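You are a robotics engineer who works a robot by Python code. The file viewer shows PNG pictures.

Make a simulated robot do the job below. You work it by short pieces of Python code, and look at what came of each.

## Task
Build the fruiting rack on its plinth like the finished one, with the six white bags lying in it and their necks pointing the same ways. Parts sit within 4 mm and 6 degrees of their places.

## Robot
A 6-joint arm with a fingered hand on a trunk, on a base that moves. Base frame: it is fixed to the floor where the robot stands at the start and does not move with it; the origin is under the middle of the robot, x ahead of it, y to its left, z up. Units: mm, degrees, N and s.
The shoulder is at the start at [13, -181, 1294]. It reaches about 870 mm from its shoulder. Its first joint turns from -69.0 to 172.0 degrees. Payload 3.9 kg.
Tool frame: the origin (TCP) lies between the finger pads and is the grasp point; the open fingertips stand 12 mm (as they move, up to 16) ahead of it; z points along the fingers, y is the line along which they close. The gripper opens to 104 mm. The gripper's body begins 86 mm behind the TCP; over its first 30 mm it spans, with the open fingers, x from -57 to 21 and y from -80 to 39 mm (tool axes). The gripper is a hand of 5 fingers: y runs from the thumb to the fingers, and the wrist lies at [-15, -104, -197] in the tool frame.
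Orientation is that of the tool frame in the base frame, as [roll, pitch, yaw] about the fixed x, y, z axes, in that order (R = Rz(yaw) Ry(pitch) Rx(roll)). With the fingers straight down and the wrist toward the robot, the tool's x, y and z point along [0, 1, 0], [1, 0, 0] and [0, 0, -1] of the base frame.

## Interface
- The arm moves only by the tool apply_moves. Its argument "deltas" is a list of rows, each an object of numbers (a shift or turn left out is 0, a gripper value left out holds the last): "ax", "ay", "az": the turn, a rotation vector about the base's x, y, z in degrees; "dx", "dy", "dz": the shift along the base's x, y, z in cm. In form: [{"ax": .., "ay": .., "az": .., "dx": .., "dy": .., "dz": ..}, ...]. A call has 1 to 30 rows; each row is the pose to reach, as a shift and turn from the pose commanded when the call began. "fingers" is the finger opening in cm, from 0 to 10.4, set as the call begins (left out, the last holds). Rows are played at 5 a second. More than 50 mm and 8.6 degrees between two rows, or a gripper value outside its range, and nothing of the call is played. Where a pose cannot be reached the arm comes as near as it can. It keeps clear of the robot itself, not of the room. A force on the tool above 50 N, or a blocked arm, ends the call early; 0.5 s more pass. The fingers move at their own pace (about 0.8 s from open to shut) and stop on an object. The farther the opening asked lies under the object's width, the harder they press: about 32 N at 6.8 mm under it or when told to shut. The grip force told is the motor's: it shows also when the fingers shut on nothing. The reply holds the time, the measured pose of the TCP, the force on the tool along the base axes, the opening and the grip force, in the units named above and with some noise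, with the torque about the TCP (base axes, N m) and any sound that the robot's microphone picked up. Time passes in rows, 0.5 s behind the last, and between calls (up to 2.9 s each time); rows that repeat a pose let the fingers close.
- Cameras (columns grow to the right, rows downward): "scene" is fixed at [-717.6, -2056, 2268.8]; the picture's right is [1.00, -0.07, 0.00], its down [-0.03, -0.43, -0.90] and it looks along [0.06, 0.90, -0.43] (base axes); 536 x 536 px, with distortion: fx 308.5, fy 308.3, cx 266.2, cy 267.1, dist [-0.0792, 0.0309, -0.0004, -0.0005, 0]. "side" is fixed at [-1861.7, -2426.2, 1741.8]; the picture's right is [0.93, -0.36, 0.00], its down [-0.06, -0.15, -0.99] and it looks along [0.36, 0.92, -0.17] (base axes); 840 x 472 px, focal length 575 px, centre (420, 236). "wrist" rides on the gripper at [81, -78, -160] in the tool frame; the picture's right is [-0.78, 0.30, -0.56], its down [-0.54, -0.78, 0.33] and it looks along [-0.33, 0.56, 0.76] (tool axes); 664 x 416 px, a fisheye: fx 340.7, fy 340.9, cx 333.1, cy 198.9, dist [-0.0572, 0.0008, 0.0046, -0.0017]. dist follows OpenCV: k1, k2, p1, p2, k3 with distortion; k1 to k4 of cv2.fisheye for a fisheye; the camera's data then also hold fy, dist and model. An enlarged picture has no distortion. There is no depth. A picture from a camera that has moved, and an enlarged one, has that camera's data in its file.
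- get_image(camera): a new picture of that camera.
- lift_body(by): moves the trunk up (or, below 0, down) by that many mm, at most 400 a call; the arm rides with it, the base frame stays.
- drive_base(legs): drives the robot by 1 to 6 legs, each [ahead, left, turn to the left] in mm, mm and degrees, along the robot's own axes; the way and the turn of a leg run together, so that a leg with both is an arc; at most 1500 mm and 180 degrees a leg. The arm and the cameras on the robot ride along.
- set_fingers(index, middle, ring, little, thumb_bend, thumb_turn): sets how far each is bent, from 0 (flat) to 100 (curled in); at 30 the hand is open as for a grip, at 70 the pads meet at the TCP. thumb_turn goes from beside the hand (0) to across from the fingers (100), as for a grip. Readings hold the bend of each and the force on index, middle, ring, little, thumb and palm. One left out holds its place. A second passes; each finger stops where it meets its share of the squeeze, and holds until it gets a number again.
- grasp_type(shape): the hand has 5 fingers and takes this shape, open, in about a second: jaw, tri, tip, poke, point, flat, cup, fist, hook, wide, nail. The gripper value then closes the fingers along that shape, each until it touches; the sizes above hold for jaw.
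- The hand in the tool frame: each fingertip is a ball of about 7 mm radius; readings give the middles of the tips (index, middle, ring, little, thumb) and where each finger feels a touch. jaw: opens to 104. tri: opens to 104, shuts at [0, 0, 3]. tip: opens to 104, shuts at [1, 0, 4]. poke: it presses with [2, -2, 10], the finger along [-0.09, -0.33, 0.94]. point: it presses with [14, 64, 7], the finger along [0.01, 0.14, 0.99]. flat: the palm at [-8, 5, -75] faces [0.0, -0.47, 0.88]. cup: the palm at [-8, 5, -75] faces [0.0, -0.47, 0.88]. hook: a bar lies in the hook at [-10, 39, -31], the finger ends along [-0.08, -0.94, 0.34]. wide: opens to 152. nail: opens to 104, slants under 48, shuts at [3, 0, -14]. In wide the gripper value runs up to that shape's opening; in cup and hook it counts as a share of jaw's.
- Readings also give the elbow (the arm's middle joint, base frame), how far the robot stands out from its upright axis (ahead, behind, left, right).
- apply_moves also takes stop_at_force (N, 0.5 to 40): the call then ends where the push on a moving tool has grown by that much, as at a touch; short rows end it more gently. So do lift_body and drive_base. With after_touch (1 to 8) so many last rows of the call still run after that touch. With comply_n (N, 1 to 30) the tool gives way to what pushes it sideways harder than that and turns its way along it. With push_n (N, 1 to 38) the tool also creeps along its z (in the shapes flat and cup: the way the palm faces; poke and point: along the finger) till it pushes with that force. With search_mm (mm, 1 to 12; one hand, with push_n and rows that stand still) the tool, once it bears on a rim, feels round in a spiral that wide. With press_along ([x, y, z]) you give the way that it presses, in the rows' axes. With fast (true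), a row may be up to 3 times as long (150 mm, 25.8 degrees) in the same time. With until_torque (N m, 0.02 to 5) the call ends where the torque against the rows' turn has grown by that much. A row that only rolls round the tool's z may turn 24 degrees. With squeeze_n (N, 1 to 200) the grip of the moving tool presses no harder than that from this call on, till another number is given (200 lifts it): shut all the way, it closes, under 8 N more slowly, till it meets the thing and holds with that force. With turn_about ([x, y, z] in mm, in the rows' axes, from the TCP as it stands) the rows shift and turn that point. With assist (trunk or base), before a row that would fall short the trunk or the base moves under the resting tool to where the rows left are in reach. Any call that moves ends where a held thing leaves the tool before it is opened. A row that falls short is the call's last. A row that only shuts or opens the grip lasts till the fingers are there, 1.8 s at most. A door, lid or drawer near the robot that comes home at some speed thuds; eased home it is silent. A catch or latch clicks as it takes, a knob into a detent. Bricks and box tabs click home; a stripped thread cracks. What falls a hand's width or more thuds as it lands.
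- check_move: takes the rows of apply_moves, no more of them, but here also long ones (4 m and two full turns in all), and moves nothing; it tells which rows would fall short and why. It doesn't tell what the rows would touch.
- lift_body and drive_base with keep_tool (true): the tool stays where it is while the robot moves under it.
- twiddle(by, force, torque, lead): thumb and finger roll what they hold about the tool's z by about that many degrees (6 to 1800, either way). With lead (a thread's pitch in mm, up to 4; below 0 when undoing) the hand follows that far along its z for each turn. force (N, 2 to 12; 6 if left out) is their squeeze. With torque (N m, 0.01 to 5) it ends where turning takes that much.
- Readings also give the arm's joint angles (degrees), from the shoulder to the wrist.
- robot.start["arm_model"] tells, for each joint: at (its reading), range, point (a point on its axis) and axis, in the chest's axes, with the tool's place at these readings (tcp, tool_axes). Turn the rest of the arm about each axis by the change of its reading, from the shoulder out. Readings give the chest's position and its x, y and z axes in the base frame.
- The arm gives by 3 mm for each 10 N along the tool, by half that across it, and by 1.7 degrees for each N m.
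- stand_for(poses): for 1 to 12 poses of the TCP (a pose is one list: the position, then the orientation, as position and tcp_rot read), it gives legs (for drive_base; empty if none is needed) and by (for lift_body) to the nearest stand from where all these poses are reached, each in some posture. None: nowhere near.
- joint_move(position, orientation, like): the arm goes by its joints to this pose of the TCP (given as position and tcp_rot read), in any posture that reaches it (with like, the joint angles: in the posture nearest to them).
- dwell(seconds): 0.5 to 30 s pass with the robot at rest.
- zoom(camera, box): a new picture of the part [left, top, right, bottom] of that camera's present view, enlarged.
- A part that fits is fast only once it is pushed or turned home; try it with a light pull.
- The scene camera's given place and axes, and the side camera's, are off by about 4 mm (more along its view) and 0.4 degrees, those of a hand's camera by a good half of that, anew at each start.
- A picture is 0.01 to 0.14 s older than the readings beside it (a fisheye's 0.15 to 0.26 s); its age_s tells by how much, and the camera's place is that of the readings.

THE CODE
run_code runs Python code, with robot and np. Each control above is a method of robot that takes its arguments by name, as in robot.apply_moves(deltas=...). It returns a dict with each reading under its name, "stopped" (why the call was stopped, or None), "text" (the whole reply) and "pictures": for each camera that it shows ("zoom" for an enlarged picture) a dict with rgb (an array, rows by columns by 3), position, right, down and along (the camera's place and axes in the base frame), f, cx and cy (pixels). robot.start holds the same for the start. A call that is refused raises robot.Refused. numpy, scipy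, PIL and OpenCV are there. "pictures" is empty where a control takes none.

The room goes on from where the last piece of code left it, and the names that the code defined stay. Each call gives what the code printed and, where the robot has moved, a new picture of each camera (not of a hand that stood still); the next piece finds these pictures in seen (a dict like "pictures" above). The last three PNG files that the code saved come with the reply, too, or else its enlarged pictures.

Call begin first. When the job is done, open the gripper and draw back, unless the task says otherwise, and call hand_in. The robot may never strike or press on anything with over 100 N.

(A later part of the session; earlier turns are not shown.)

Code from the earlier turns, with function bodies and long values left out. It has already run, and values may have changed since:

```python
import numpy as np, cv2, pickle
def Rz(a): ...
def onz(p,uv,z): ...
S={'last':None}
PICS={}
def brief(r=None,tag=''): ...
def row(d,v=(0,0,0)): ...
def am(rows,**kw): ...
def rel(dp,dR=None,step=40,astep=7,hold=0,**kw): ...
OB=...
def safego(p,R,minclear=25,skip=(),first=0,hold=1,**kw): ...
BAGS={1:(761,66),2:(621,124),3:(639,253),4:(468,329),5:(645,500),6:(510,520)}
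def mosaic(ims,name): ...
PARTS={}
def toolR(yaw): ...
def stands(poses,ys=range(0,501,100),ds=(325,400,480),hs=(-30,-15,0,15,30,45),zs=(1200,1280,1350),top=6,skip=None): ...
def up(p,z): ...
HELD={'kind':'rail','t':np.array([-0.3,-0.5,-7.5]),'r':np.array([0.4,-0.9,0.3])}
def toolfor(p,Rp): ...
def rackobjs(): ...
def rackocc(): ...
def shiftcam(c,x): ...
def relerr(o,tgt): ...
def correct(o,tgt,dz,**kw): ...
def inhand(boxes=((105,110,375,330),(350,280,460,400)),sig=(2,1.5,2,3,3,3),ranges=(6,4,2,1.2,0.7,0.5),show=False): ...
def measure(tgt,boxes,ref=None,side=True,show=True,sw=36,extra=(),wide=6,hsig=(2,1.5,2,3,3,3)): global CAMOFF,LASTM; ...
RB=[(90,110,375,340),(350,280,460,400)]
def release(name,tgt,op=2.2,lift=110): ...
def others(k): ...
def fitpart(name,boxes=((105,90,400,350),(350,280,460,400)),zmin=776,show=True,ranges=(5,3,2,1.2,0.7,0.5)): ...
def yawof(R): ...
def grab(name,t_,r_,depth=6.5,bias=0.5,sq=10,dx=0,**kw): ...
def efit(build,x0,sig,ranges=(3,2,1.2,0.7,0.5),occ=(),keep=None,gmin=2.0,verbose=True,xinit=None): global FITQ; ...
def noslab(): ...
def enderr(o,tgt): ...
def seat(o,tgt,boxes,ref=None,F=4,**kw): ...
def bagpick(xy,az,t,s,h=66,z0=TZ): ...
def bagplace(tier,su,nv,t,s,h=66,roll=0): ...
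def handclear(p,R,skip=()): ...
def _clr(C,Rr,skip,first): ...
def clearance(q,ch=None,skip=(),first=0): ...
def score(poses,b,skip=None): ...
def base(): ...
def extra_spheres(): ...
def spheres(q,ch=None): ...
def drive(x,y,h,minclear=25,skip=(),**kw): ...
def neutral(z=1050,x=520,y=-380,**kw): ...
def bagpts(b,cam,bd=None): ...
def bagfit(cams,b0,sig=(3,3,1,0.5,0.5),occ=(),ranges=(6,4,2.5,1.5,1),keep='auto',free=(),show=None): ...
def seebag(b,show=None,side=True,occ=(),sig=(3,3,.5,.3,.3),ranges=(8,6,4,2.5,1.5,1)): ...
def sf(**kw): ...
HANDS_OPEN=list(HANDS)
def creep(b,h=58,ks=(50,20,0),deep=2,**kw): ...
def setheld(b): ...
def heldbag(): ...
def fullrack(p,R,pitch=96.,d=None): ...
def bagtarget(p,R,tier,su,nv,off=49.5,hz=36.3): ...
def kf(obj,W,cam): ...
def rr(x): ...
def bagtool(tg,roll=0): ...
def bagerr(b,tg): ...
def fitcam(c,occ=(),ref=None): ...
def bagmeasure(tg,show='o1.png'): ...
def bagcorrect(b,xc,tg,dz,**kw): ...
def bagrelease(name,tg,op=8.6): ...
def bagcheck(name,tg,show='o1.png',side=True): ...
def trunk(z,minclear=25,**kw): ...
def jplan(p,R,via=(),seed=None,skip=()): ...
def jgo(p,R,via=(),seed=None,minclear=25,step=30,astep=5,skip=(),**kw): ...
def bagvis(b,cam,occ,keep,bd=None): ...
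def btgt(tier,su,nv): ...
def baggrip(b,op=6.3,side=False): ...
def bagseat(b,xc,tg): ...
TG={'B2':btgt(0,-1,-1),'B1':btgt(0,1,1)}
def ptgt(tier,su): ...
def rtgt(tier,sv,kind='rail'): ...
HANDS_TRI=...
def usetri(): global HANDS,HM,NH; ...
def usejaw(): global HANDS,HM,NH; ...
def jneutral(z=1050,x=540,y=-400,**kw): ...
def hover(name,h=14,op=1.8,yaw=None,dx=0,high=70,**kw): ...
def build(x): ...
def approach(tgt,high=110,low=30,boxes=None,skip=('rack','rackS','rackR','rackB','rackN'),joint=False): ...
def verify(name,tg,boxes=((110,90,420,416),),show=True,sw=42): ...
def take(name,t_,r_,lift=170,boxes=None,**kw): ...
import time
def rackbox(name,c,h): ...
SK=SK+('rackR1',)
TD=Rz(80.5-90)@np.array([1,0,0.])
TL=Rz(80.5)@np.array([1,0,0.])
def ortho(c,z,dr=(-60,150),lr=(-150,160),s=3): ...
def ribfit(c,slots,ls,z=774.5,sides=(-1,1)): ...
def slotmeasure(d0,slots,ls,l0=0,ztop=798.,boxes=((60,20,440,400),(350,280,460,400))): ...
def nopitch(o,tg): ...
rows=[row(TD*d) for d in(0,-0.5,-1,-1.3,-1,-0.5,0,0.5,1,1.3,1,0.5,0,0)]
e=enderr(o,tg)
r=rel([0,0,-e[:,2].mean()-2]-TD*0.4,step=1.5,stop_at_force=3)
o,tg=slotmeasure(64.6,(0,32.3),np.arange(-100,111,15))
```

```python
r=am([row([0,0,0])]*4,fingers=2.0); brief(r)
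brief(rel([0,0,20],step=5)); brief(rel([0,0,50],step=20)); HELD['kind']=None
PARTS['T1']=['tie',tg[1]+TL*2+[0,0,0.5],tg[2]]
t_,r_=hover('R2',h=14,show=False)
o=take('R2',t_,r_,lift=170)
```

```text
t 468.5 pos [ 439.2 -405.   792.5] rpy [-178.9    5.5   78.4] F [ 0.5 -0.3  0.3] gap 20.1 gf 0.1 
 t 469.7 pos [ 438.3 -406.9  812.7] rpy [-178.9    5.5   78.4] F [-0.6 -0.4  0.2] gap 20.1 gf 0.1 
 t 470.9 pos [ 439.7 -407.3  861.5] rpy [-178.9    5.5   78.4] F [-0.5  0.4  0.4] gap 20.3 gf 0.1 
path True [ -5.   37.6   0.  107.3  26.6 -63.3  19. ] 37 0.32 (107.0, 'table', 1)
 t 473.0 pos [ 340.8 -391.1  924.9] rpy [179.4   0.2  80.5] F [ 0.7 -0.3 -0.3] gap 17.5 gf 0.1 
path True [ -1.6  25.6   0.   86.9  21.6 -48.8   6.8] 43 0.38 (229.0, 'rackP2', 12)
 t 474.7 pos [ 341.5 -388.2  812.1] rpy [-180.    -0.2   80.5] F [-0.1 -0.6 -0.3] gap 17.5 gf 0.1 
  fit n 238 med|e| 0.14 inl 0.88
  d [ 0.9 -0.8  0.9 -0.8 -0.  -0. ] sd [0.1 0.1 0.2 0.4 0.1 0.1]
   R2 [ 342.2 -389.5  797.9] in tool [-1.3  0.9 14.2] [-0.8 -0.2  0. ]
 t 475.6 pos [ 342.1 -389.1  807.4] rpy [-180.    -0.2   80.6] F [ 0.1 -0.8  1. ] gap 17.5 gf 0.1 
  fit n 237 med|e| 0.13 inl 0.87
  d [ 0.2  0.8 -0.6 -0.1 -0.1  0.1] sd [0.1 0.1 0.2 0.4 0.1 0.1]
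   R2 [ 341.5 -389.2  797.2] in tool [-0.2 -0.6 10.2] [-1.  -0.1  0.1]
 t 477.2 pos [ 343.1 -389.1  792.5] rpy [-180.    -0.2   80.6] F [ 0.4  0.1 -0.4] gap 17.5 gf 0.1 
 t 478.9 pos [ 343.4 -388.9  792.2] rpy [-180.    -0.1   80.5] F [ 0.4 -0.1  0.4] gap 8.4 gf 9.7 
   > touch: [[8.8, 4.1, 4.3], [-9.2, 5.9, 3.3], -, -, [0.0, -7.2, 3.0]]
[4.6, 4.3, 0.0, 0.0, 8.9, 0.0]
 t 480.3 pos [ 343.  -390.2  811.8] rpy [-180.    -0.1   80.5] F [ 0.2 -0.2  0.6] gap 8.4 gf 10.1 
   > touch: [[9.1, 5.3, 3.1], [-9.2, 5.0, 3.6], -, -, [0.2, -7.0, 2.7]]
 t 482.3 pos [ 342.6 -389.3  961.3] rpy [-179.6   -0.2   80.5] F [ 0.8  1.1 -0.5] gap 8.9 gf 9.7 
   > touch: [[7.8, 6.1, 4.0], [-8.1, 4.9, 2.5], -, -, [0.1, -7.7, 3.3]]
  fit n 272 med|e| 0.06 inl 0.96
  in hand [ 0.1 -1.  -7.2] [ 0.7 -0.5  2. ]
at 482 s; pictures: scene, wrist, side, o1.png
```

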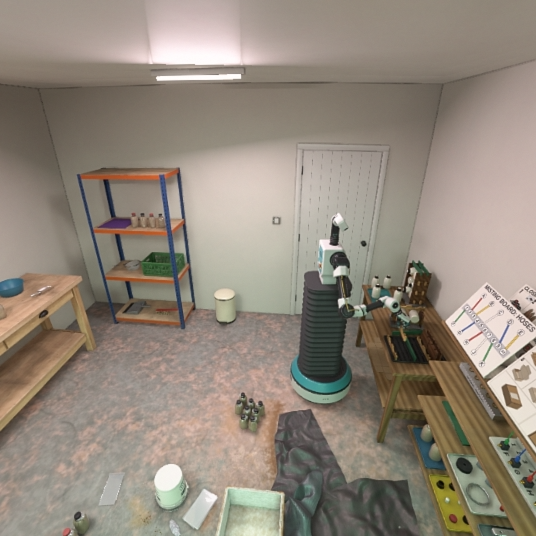

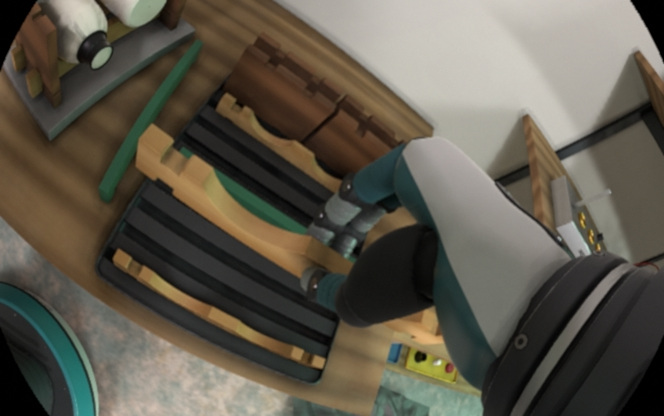

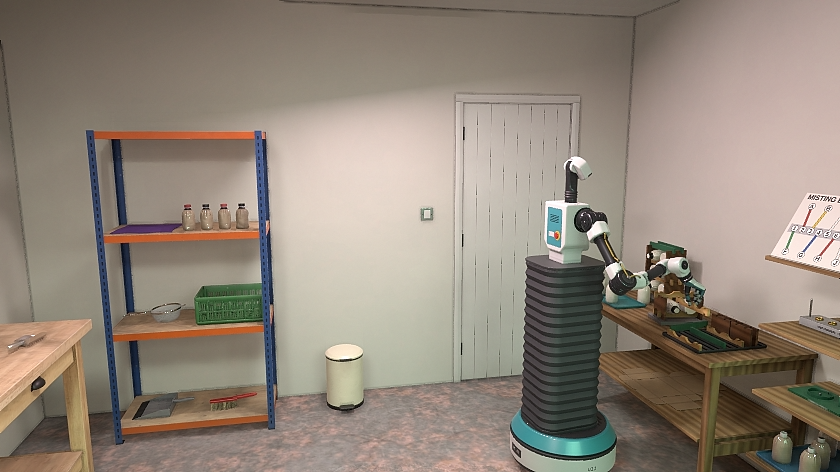

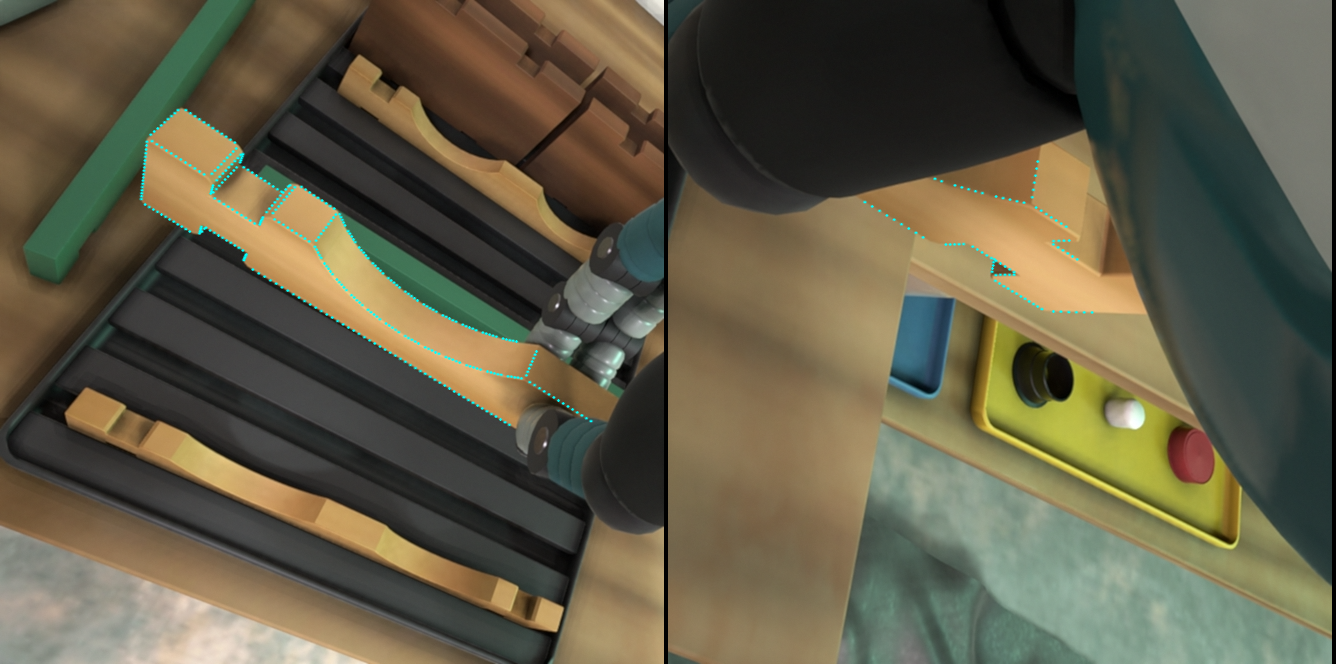

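```python
b=base(); safego(np.r_[b[:2],0]+Rz(b[2])@[470,-440,1080],toolR(100),step=30,astep=5)
drive(15,150,15)
tgt=rtgt(1,-1)
approach(tgt,high=110,low=34,skip=SK)
o=measure(tgt,RB,ref=noslab(),sw=40); print(enderr(o,tgt))
```

```text
path True [ 10.3  59.8   0.  106.4  62.4 -71.1   1.8] 33 0.18 (143.0, 'tray', 28)
 t 483.9 pos [ 374.3 -430.  1079.5] rpy [179.9  -0.2 100.3] F [ 0.1 -0.3 -0.7] gap 9.1 gf 10.2 
   > touch: [[8.0, 6.3, 3.5], [-7.9, 4.4, 3.1], -, -, [0.1, -5.9, 2.5]]
drive ((135.0, 'rackR1', 34), 'turn first')
 t 486.9 pos [ 581.9 -153.6 1079.6] rpy [179.9  -0.2 118.2] F [ 0.   0.4 -0.4] gap 9.1 gf 10.2 
   > touch: [[9.0, 5.1, 4.1], [-7.8, 5.7, 3.2], -, -, [-0.1, -6.0, 3.9]]
base [15.6, 151.0, 15.0]
path True [ 18.3  50.    0.   93.5  81.1 -86.9 -49.3] 28 0.18 (74.0, 'rackR1', 28)
 t 489.2 pos [ 555.3 -114.  1021.3] rpy [179.3  -0.4 162.1] F [-0.1  0.  -0.1] gap 7.8 gf 9.6 
   > touch: [[9.7, 6.3, 4.5], [-8.5, 4.8, 2.5], -, -, [0.6, -5.9, 2.9]]
  fit n 269 med|e| 0.07 inl 0.94
  in hand [ 0.3 -0.6 -6.9] [ 2.  -1.3  1.7]
path True [ 16.5  43.6   0.   84.5  76.9 -83.1 -58.6] 30 0.28 (152.0, 'panels', 28)
 t 491.1 pos [ 554.8 -115.4  947.4] rpy [177.7  -1.2 161.5] F [ 0.  -0.2 -0.6] gap 6.3 gf 9.6 
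   > touch: [[9.0, 4.8, 4.7], [-9.0, 6.2, 4.6], -, -, [-0.5, -5.7, 3.1]]
  fit n 260 med|e| 0.06 inl 0.93
  fit n 761 med|e| 0.18 inl 0.77
  wrist only [-0.4  1.2 34.6] [ 0.8 -1.   2. ]
  fit n 2230 med|e| 0.16 inl 0.77
  in hand [-0.4 -0.4 -6.8] [ 3.1 -0.  -0.6] camoff [-0.4 -1.9  0.7  0.1 -0.1 -0. ] side [-0.3  0.2 -1.1]
  ERR shift [-0.7  1.4 35. ] turn [ 0.8 -1.1  2.1]
[[-0.2  5.4 36.9]
 [-0.  -1.8 33.1]]
at 491 s; pictures: scene, wrist, side, o1.png, o2.png
```

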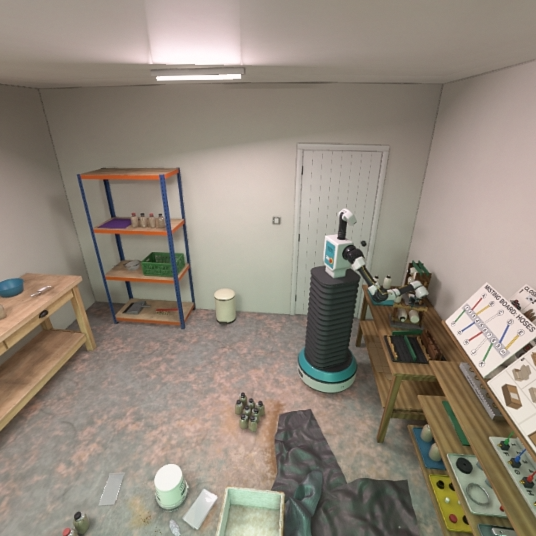

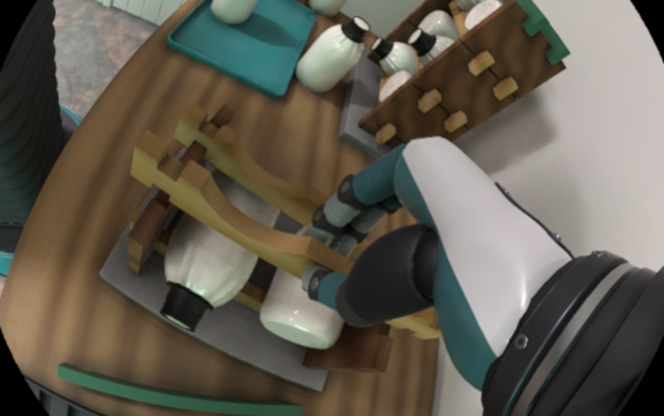

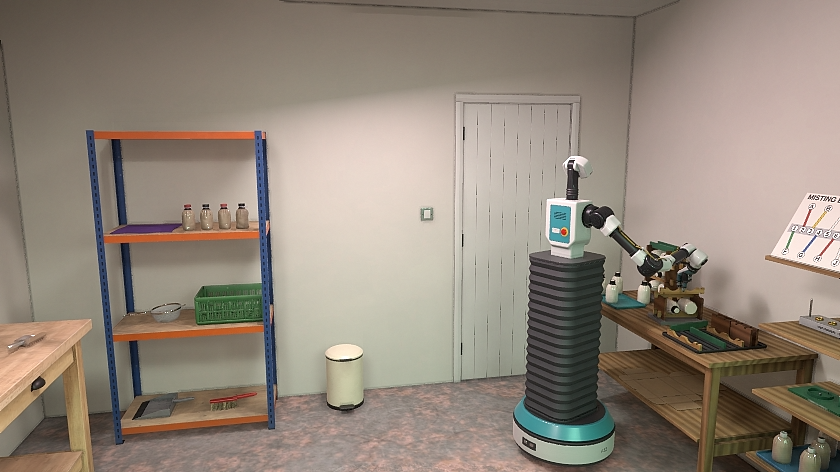

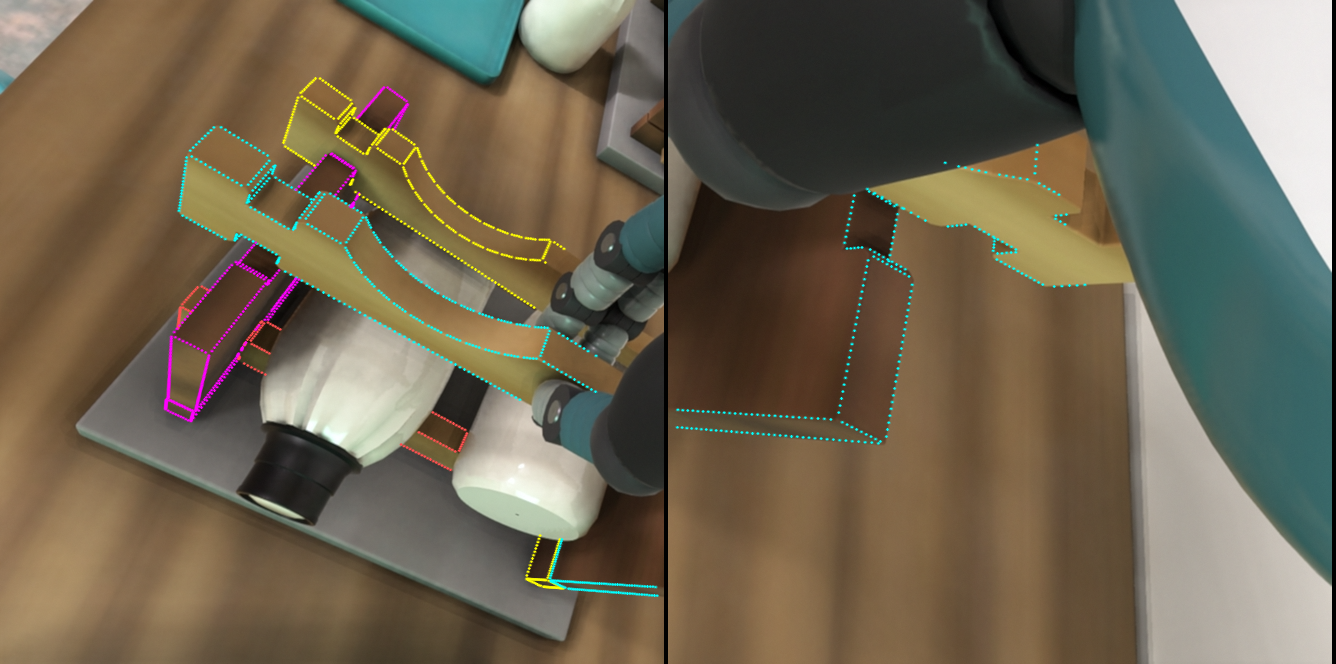

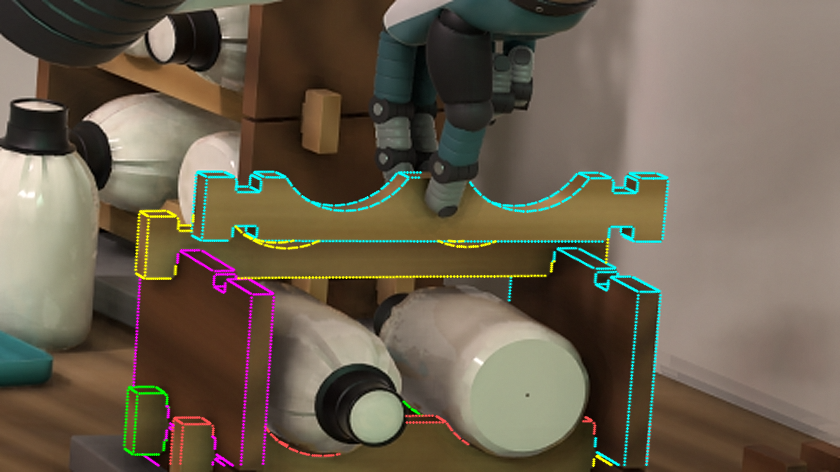

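```python
o=seat(o,tgt,RB,sw=40)
if enderr(o,tgt)[:,2].max()<1.5:
    release('R2',tgt,lift=90); HELD['kind']=None; TG['R2']=tgt
    verify('R2',tgt)
```

```text
t 492.9 pos [ 555.2 -114.8  931.5] rpy [177.3   0.1 159.7] F [-0.4 -0.1 -0.5] gap 6.3 gf 10.2 
   > touch: [[9.3, 4.6, 3.8], [-8.4, 5.4, 4.0], -, -, [0.3, -6.1, 2.9]]
  fit n 256 med|e| 0.07 inl 0.93
  fit n 767 med|e| 0.19 inl 0.79
  wrist only [-0.8  1.1 19.1] [0.4 0.3 0.3]
  fit n 2266 med|e| 0.16 inl 0.79
  in hand [-0.4 -0.2 -6.2] [ 3.2  0.  -0.7] camoff [-0.4 -2.3  0.9  0.  -0.2  0. ] side [-0.5  0.1 -1. ]
  ERR shift [-0.8  1.  18.8] turn [0.4 0.2 0.3]
  ends [-0.9  1.8 18.4 -0.9  0.6 19.1]
 t 493.6 pos [ 554.4 -113.7  934. ] rpy [176.7  -0.2 159.3] F [-1.2  0.3 -0.5] gap 10.4 gf 9.9 
   > touch: [[9.1, 4.8, 4.1], [-9.5, 4.8, 2.9], -, -, [-0.3, -6.8, 2.5]]
  fit n 261 med|e| 0.05 inl 0.93
  fit n 770 med|e| 0.18 inl 0.80
  wrist only [ 0.9  0.  21.2] [-1.3 -0.1 -2.3]
  fit n 2246 med|e| 0.16 inl 0.79
  in hand [-0.4 -1.1 -7.4] [2.  0.3 1.4] camoff [-0.4 -1.1 -0.4 -0.  -0.3 -0.1] side [-0.5  0.1 -1.5]
  ERR shift [ 0.7  0.1 21.2] turn [-1.4 -0.2 -2.2]
  ends [ 0.8 -4.5 21.6  0.9  3.2 20.7]
 t 495.1 pos [ 554.4 -114.1  933. ] rpy [177.9  -0.3 161.5] F [0.1 0.  0.6] gap 10.4 gf 9.7 
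   > touch: [[8.8, 4.9, 4.1], [-9.6, 5.3, 2.9], -, -, [-0.4, -6.6, 2.2]]
  fit n 259 med|e| 0.07 inl 0.92
  fit n 745 med|e| 0.19 inl 0.79
  wrist only [ 0.3 -0.3 19.6] [ 0.  -0.4 -0.1]
  fit n 2223 med|e| 0.17 inl 0.78
  in hand [-0.4 -1.1 -7.5] [2.1 0.2 1.5] camoff [ 0.2 -0.7 -1.   0.   0.  -0. ] side [-0.5  0.1 -1.5]
  ERR shift [ 0.1 -0.3 19.6] turn [-0.  -0.6 -0. ]
  ends [ 0.4 -0.3 20.6  0.4 -0.2 18.6]
 t 496.6 pos [ 554.5 -113.9  923.4] rpy [178.2   0.6 161.5] F [-0.4  0.1 -1.2] gap 9.9 gf 10.1 
   > touch: [[8.3, 4.9, 3.5], [-9.4, 5.2, 2.7], -, -, [-0.1, -6.4, 1.8]]
  fit n 263 med|e| 0.06 inl 0.94
  fit n 771 med|e| 0.20 inl 0.75
  wrist only [-0.1 -1.  12.4] [0.5 0.  0.6]
  fit n 2312 med|e| 0.17 inl 0.76
  in hand [-0.5 -0.6 -6.7] [2.4 1.  0.7] camoff [ 0.6 -0.7  1.4  0.1 -0.1 -0. ] side [-0.4 -0.  -1.5]
  ERR shift [-0.3 -1.1 11.7] turn [ 0.4 -0.3  0.7]
  ends [-0.2  0.4 12.2 -0.1 -2.2 11.1]
 t 497.3 pos [ 554.2 -113.9  924.6] rpy [177.4   0.8 160.7] F [ 0.4 -0.5 -0.4] gap 9.9 gf 9.9 
   > touch: [[9.0, 5.4, 4.3], [-9.2, 5.5, 3.4], -, -, [-0.4, -7.2, 2.2]]
  fit n 259 med|e| 0.07 inl 0.93
  fit n 745 med|e| 0.18 inl 0.76
  wrist only [ 0.8  0.3 11.6] [ 0.4 -0.3  0.2]
  fit n 2302 med|e| 0.17 inl 0.78
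  in hand [-0.2 -0.4 -6.4] [2.5 0.9 0.8] camoff [-0.4 -1.4 -0.7 -0.6  0.4  0.3] side [-0.4  0.1 -1.3]
  ERR shift [ 1.  -0.3 10.5] turn [ 0.6 -0.3  0.2]
  ends [ 1.1  0.3 10.9  1.1 -0.3 10. ]
 t 498.2 pos [ 556.6 -115.2  923.3] rpy [177.1   1.  160.7] F [-0.1  0.2 -0.4] gap 8.0 gf 10.0 
   > touch: [[8.8, 4.1, 4.2], [-8.0, 5.4, 2.8], -, -, [0.7, -7.1, 3.5]]
  fit n 262 med|e| 0.07 inl 0.93
  fit n 739 med|e| 0.16 inl 0.74
  wrist only [-0.3  1.7 10.6] [-1.1 -0.1  0.3]
  fit n 2303 med|e| 0.16 inl 0.78
  in hand [-0.5 -1.2 -7.2] [1.3 1.2 0.5] camoff [-2.1 -1.7 -0.1 -0.3  0.1  0.1] side [-0.6 -0.  -1.6]
  ERR shift [-0.4  1.9 10.5] turn [-1.3 -0.2  0.3]
  ends [-0.3  1.8 10.9 -0.3  0.6 10.1]
 t 500.8 pos [ 555.1 -115.7  912.9] rpy [176.8   1.  160.7] F [0.8 0.4 1.2] gap 8.0 gf 10.1 STOP:stopped in row 9: the force on the tool changed by as much as was asked; the commanded pose now lies on the row's line, as far along as the tool got
   > touch: [[9.7, 4.7, 4.2], [-7.7, 5.3, 2.8], -, -, [0.1, -6.8, 3.6]]
  fit n 240 med|e| 0.07 inl 0.95
  fit n 756 med|e| 0.19 inl 0.72
  wrist only [-0.2  1.1  0.3] [-2.1  0.2  0.1]
  fit n 2306 med|e| 0.16 inl 0.76
  in hand [-0.4 -1.1 -7.2] [0.9 1.3 0.6] camoff [-0.5 -0.6  0.  -0.1 -0.3  0. ] side [-0.4 -0.1 -1.2]
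  ERR shift [-0.3  1.3  0.3] turn [-2.3 -0.   0.2]
  FINAL ends [-0.2  0.4  0.3 -0.2 -0.2  0.2]
 t 502.5 pos [ 555.  -116.   912.6] rpy [176.8   1.  160.7] F [-0.2  0.  -0.3] gap 22.8 gf 0.2 
 t 503.7 pos [ 555.5 -116.6  932.3] rpy [176.8   1.  160.7] F [-0.3  0.3  0.5] gap 22.8 gf 0.1 
 t 504.7 pos [ 555.5 -115.4 1001.9] rpy [176.8   1.1 160.7] F [0.5 0.4 0.5] gap 22.8 gf 0.1 
  fit n 1315 med|e| 0.21 inl 0.73
  fit n 2714 med|e| 0.20 inl 0.74
  VERIFY R2 shift [-0.1  0.1  0.1] turn [ 0.3 -0.   0.1]
at 505 s; pictures: scene, wrist, side, o2.png, o1.png
```

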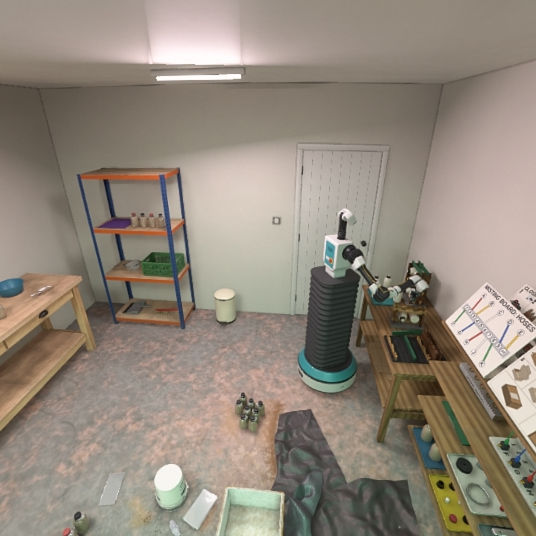

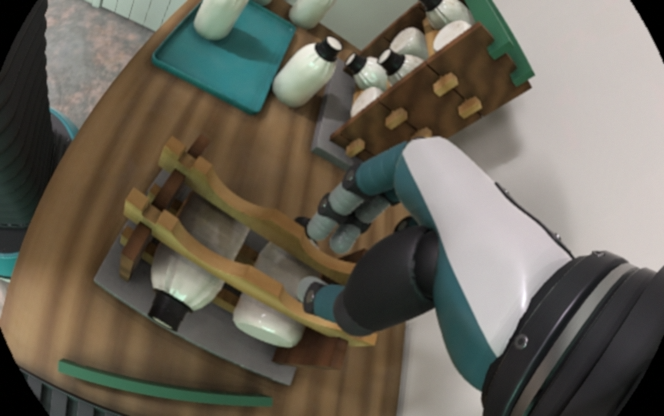

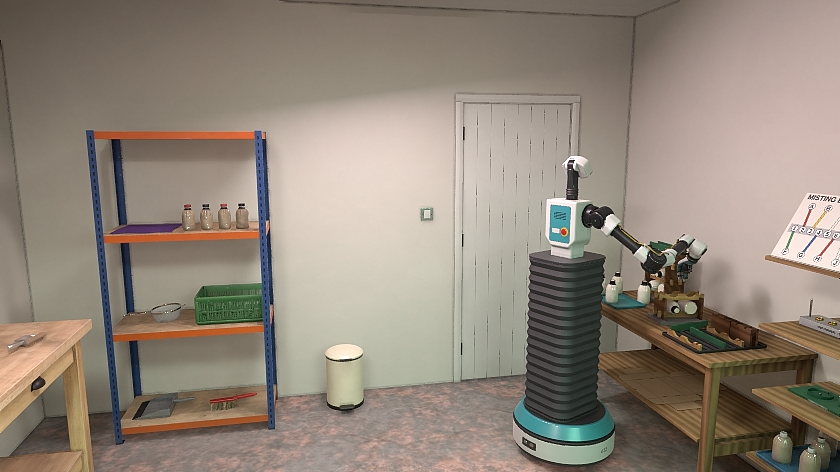

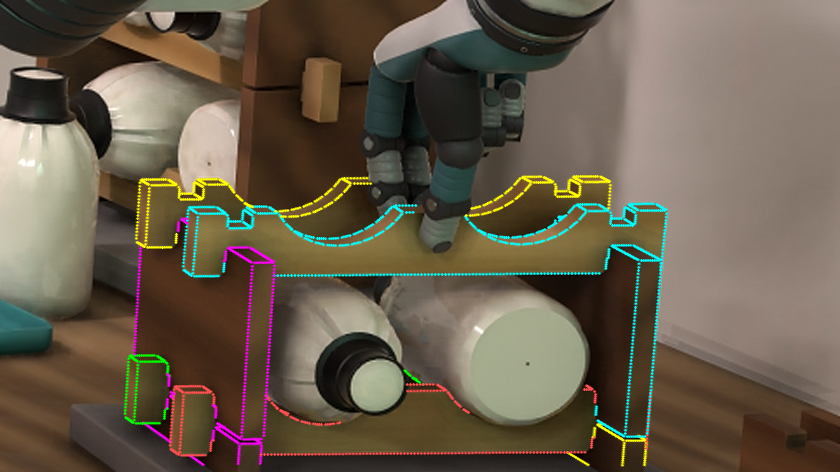

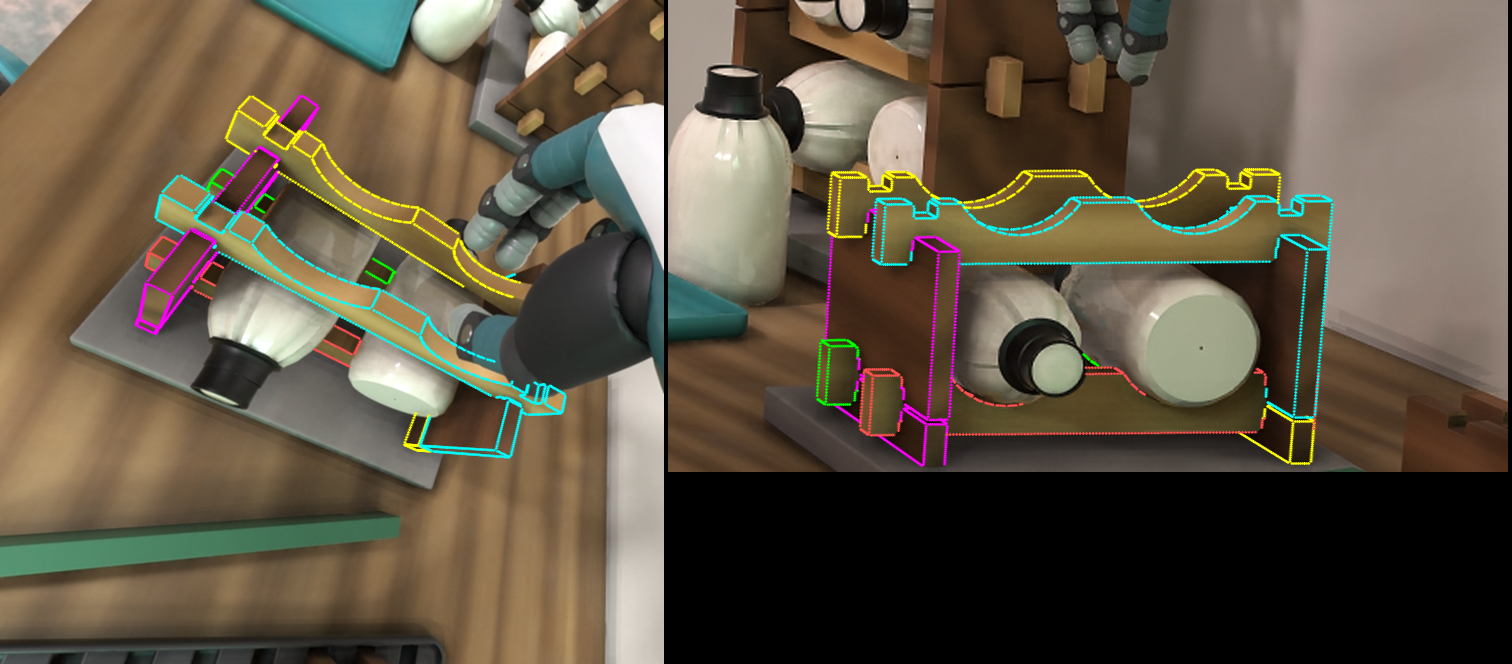

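```python
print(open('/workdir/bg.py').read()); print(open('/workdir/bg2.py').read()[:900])
HANDS=HANDS_OPEN; NH=len(HANDS)
for name,xy in(('bag3',BAGS[3]),('bag4',BAGS[4]),('bag5',BAGS[5]),('bag6',BAGS[6])):
    for s in(1,-1):
        out=[]
        for az in range(-120,121,15):
            p,R=bagpick(xy,az,30,s,h=57); out.append(int(min(handclear(p-R[:,2]*k,R,skip=(name,))[0] for k in(0,45,95))))
        print(name,s,out)
print(list(range(-120,121,15)))
HANDS=HANDS_TRI; NH=len(HANDS)
```

```text
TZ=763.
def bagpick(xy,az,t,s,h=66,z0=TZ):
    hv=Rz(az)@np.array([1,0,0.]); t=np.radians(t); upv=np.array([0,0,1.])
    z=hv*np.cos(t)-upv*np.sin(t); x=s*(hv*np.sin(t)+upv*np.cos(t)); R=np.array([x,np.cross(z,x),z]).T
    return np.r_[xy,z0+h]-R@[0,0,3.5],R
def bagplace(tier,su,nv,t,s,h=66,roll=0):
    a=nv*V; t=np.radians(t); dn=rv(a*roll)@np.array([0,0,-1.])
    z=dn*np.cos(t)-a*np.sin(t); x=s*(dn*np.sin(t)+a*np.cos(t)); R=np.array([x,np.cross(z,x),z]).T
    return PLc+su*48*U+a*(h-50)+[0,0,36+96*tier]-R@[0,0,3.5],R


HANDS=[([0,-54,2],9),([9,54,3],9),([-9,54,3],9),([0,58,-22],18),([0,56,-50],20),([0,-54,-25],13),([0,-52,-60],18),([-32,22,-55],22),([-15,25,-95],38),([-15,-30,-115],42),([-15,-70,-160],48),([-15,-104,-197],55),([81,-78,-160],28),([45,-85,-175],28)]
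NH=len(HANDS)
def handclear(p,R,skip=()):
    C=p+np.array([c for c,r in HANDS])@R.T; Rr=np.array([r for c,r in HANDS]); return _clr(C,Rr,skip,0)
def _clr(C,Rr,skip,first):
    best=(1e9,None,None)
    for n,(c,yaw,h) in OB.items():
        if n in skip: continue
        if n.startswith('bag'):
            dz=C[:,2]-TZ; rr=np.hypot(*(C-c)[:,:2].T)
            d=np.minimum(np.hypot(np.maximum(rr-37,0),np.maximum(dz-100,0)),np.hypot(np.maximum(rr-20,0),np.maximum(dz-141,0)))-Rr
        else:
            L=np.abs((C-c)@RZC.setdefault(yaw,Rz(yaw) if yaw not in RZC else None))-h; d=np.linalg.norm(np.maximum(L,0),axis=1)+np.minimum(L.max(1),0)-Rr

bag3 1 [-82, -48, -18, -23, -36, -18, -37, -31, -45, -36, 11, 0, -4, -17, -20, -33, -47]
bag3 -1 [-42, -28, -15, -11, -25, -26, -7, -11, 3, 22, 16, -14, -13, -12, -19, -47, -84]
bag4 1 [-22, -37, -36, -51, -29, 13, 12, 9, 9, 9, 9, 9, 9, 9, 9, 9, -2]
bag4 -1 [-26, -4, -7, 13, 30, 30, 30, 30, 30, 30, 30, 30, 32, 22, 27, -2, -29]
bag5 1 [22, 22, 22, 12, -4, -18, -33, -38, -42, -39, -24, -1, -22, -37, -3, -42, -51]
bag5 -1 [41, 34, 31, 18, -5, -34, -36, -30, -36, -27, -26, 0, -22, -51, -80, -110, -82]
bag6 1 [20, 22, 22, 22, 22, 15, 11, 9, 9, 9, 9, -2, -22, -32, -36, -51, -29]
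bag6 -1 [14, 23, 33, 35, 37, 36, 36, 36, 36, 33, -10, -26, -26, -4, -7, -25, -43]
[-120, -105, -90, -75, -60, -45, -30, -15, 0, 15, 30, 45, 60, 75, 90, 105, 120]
at 505 s; pictures: none, as the robot has not moved
```

```python
sc0=robot.start['pictures']['scene']
for px in((250,313),(296,313),(200,314)): print(onz(sc0,px,0))
HANDS=HANDS_OPEN; NH=len(HANDS)
t0=time.time()
for name,xy,s,azs in(('bag4',BAGS[4],-1,(-30,0,30,60)),('bag4',BAGS[4],1,(-30,0,30,60))):
    for az in azs:
        p,R=bagpick(xy,az,30,s,h=57); poses=[(p-R[:,2]*95,R),(p,R),(up(p,200),R)]
        print(name,s,az,[tuple(float(v) for v in x) for x in stands(poses,ys=(300,450,600,750),ds=(330,430,530),hs=(-30,0,30),zs=(1100,1200,1300),skip=(name,),top=3)],round(time.time()-t0))
HANDS=HANDS_TRI; NH=len(HANDS)
```

```text
[-708.3 1282.4    0. ]
[-113.7 1242.6    0. ]
[-1353.7  1298.5     0. ]
bag4 -1 -30 [(18.0, -79.0, 750.0, 0.0, 1300.0), (17.3, 124.0, 750.0, -30.0, 1300.0), (16.1, -79.0, 750.0, 0.0, 1200.0)] 2
bag4 -1 0 [(29.6, 124.0, 750.0, -30.0, 1200.0), (27.1, -104.0, 600.0, 0.0, 1300.0), (24.9, -104.0, 600.0, 0.0, 1200.0)] 4
bag4 -1 30 [(24.4, -155.0, 300.0, 30.0, 1300.0), (22.9, -28.0, 450.0, 0.0, 1300.0), (22.5, -104.0, 600.0, 0.0, 1200.0)] 6
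bag4 -1 60 [(22.5, -155.0, 300.0, 30.0, 1200.0), (21.6, -155.0, 300.0, 30.0, 1100.0), (17.9, -54.0, 300.0, 30.0, 1200.0)] 8
bag4 1 -30 [(8.0, -79.0, 750.0, 0.0, 1200.0), (7.3, -79.0, 750.0, 0.0, 1100.0), (7.2, 23.0, 750.0, 0.0, 1200.0)] 10
bag4 1 0 [(25.2, -79.0, 750.0, 0.0, 1200.0), (20.0, -79.0, 750.0, 0.0, 1100.0), (10.8, 23.0, 750.0, 0.0, 1200.0)] 12
bag4 1 30 [(20.8, 124.0, 750.0, -30.0, 1300.0), (16.7, -104.0, 600.0, 0.0, 1100.0), (15.3, -104.0, 600.0, 0.0, 1200.0)] 14
bag4 1 60 [(28.9, 124.0, 750.0, -30.0, 1200.0), (27.6, 124.0, 750.0, -30.0, 1300.0), (26.3, 124.0, 750.0, -30.0, 1100.0)] 16
at 505 s; pictures: none, as the robot has not moved
```

```python
OB['lwall']=([200,1350,1200],-9.7,[1500,170,1200])
HANDS=HANDS_OPEN; NH=len(HANDS)
def fl(L): return [tuple(int(v) for v in x) for x in L]
for (tier,su,nv,s) in((1,1,-1,-1),(1,-1,1,1),(2,-1,-1,-1),(2,1,1,1)):
    p,R=bagplace(tier,su,nv,30,s,h=57); poses=[(up(p,130),R),(p,R)]
    print(tier,su,nv,fl(stands(poses,ys=(200,300,400,500,600),ds=(320,380,450),hs=(-30,-15,0,15),zs=(1280,1350),skip=SK,top=5)))
for az in(10,20,30):
    p,R=bagpick(BAGS[4],az,30,-1,h=57); poses=[(p-R[:,2]*95,R),(p,R),(up(p,200),R)]
    print(az,fl(stands(poses,ys=(400,500,600),ds=(400,460,530),hs=(-15,0,15),zs=(1250,1330),skip=('bag4',),top=4)))
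HANDS=HANDS_TRI; NH=len(HANDS)
```

```text
1 1 -1 [(32, 58, 300, 0, 1350), (32, -3, 300, 0, 1280), (32, 40, 200, 0, 1350), (32, -91, 200, 15, 1280), (30, -20, 200, 0, 1280)]
1 -1 1 [(34, 109, 600, -15, 1350), (33, 109, 600, -15, 1280), (32, 31, 500, 0, 1350), (32, -40, 500, 0, 1280), (29, 48, 600, -15, 1280)]
2 -1 -1 [(31, -74, 300, 0, 1350), (30, 75, 400, -15, 1350), (27, -57, 400, 0, 1350), (26, 92, 500, -15, 1350), (26, 14, 400, -15, 1350)]
2 1 1 [(28, 31, 500, 0, 1280), (27, 92, 500, 0, 1350), (27, -74, 300, 15, 1350), (27, 14, 400, 0, 1350), (27, -57, 400, 15, 1280)]
10 [(30, -104, 600, 0, 1250), (24, -138, 400, 15, 1250), (23, -138, 400, 15, 1330), (23, -50, 500, 0, 1330)]
20 [(29, -138, 400, 15, 1250), (27, 28, 600, -15, 1250), (25, -138, 400, 15, 1330), (25, -121, 500, 0, 1250)]
30 [(32, -138, 400, 15, 1250), (28, -50, 500, 0, 1250), (23, -121, 500, 15, 1250), (22, -67, 400, 15, 1330)]
at 505 s; pictures: none, as the robot has not moved
```

```python
brief(rel([0,0,80],step=25))
jneutral(z=1130,x=500,y=-400)
usejaw()
drive(-50,500,0)
trunk(1270)
am([row([0,0,0])]*2,fingers=10)
p,R=bagpick(BAGS[4],28,30,-1,h=57,z0=766)
jgo(up(p-R[:,2]*110,90),R)
b=seebag(('bag',np.r_[BAGS[4],766.],np.eye(3)),side=True,show='o1.png',sig=(5,5,2,.3,.3),ranges=(12,8,6,4,2.5,1.5,1))
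```

```text
t 505.9 pos [ 556.2 -116.4 1083.6] rpy [176.8   1.  160.7] F [-0.1 -0.2  0.5] gap 22.8 gf 0.0 
jplan [ 25.6  42.3   0.  109.3  41.4 -93.   12.8] clear (154.0, 'rackR1', 0) sv [0.2 0.2 0.2 0.2 0.2 0.2 0.2 0.2 0.2 0.2]
 t 509.3 pos [ 604.8 -111.3 1127.4] rpy [-179.9   -0.2  104.8] F [-0.4  0.  -0.4] gap 22.8 gf 0.0 
[ 25.6  42.2   0.  109.3  41.2 -92.9  12.8]
drive ((190.0, 'model', 5), 'turn first')
 t 514.5 pos [ 450.7   94.8 1129.3] rpy [179.9  -0.1  90. ] F [-0.4  0.3 -0.7] gap 98.6 gf 0.1 
base [-51.9, 495.7, -0.0]
 t 516.1 pos [ 451.9   93.7 1049.3] rpy [179.8  -0.2  90. ] F [0.7 0.6 0.3] gap 98.6 gf 0.0 
chest [-73.8, 494.4, 1270.6] [-374.0, 83.0]
jplan [  -4.3   56.7    0.   119.6  109.2  -55.2 -127.5] clear (79.0, 'bag4', 1) sv [0.2 0.2 0.2 0.2 0.2 0.2 0.2 0.2 0.2 0.2]
 t 523.1 pos [407.4 218.3 961.3] rpy [ 174.6   34.9 -178. ] F [ 0.5 -1.  -0.2] gap 93.5 gf 0.0 
[  5.   52.4   0.  116.5  88.8 -67.1 -85. ]
 t 526.1 pos [380.1 277.2 967.3] rpy [ 180.   60. -152.] F [-0.3  0.2  0.6] gap 93.5 gf 0.0 
[  -4.3   56.8    0.   119.3  109.1  -55.4 -127.6]
  bagfit n 242 med 0.28 x [-1.7  3.3 -0.5 -0.1 -0. ] sd [0.7 0.7 0.3 0.2 0.2]
  bag [466.3 332.2 765.5] h60 in tool [ 71.8   8.2 159.2]
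at 526 s; pictures: scene, wrist, side, o1.png
```

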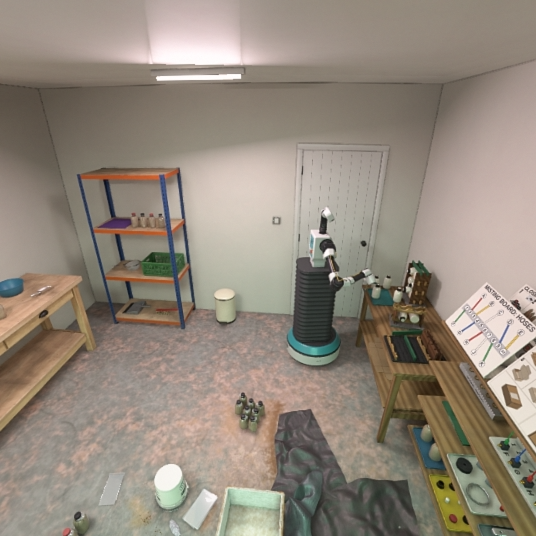

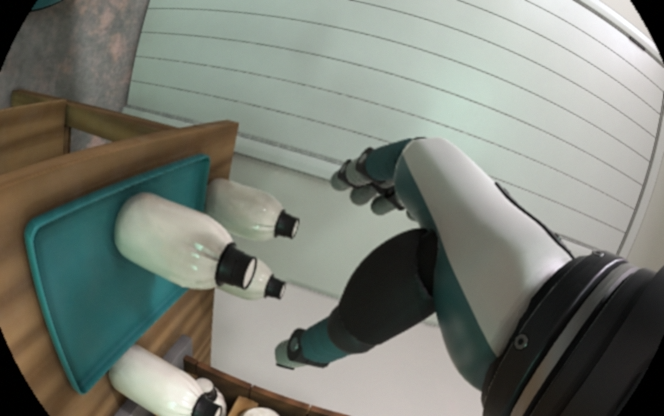

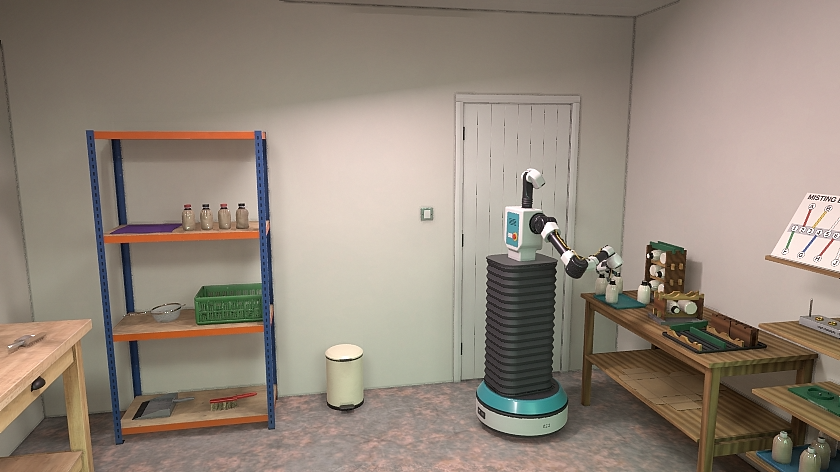

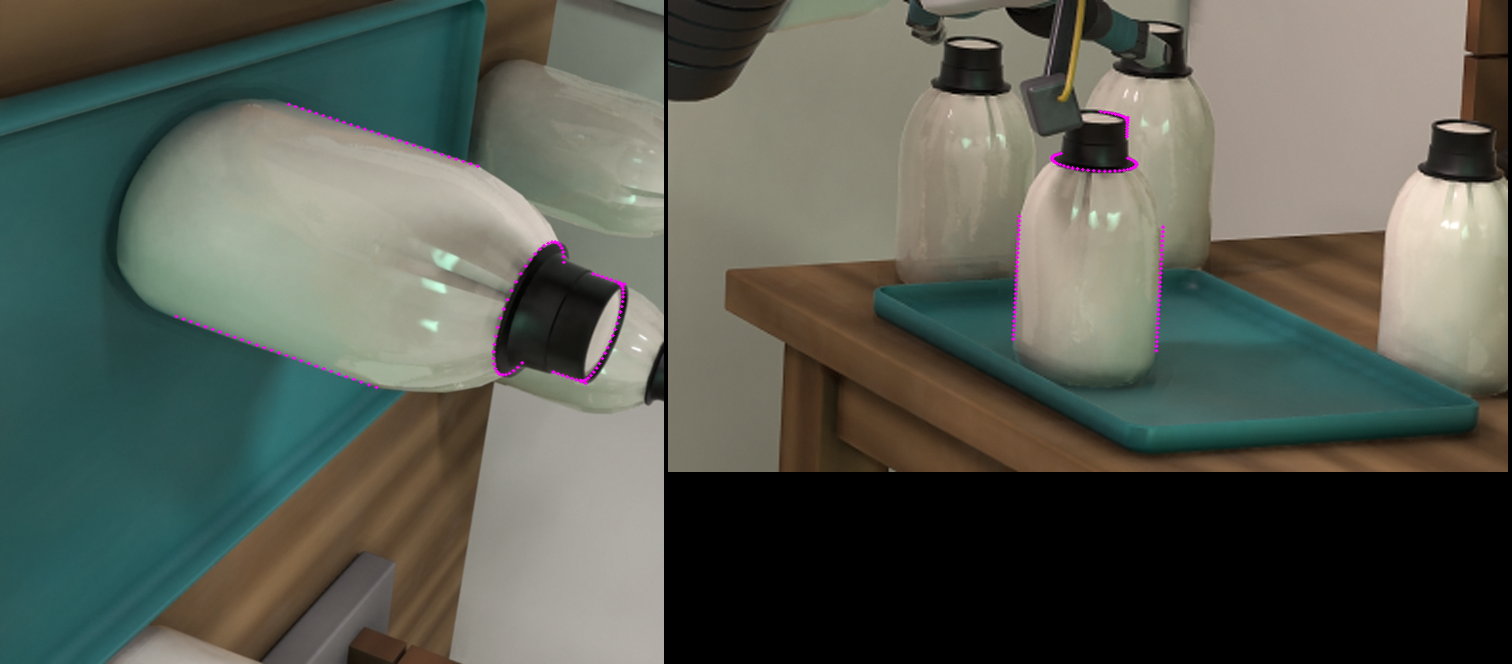

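```python
OB['bag4']=([b[1][0],b[1][1],832],0,[35,35,69])
p,R=bagpick(b[1][:2],28,30,-1,h=57,z0=b[1][2])
safego(p-R[:,2]*95,R,step=15,hold=2,minclear=15)
b=seebag(b,side=True,sig=(2,2,1,.3,.3))
b=creep(b,h=57,ks=(55,25,0),deep=2,side=False)
```

```text
path True [  -1.8   36.9    0.   106.4   96.5  -66.9 -137.6] 29 0.27 (53.0, 'bag4', 2)
 t 530.4 pos [390.4 290.8 870.8] rpy [ 180.   60. -152.] F [-0.2  0.   0.1] gap 93.5 gf 0.0 
  bagfit n 78 med 0.27 x [-1.  -3.  -1.  -0.1 -0.1] sd [0.8 0.8 0.2 0.3 0.3]
  bag [465.4 329.1 764.5] h60 in tool [-2.  -1.1 96. ]
 t 534.0 pos [418.9 305.3 849.7] rpy [ 179.9   59.9 -152. ] F [ 0.1 -0.2 -1.4] gap 93.5 gf 0.0 
  bagfit n 51 med 0.16 x [-1.3  0.6 -0.  -0.1 -0. ] sd [0.8 0.8 0.5 0.5 0.5]
  bag [464.2 329.7 764.5] h60 in tool [-4.   0.5 57.1]
 t 537.0 pos [440.3 316.8 836.6] rpy [ 179.9   59.9 -152. ] F [0.6 0.1 0.9] gap 93.5 gf 0.2 
  bagfit n 44 med 0.13 x [ 0.  -0.1  0.  -0.   0. ] sd [0.8 0.9 0.5 0.5 0.5]
  bag [464.2 329.6 764.5] h60 in tool [-3.2  0.3 29.5]
 t 540.8 pos [460.7 326.  823.9] rpy [-179.9   59.9 -151.8] F [0.4 0.8 0.2] gap 93.5 gf 0.0 
  bagfit n 45 med 0.26 x [ 0.9 -1.1  0.  -0.  -0.1] sd [0.7 0.9 0.5 0.4 0.4]
  bag [465.1 328.4 764.5] h60 in tool [-3.1  0.4  4. ]
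at 541 s; pictures: scene, wrist, side, o1.png
```

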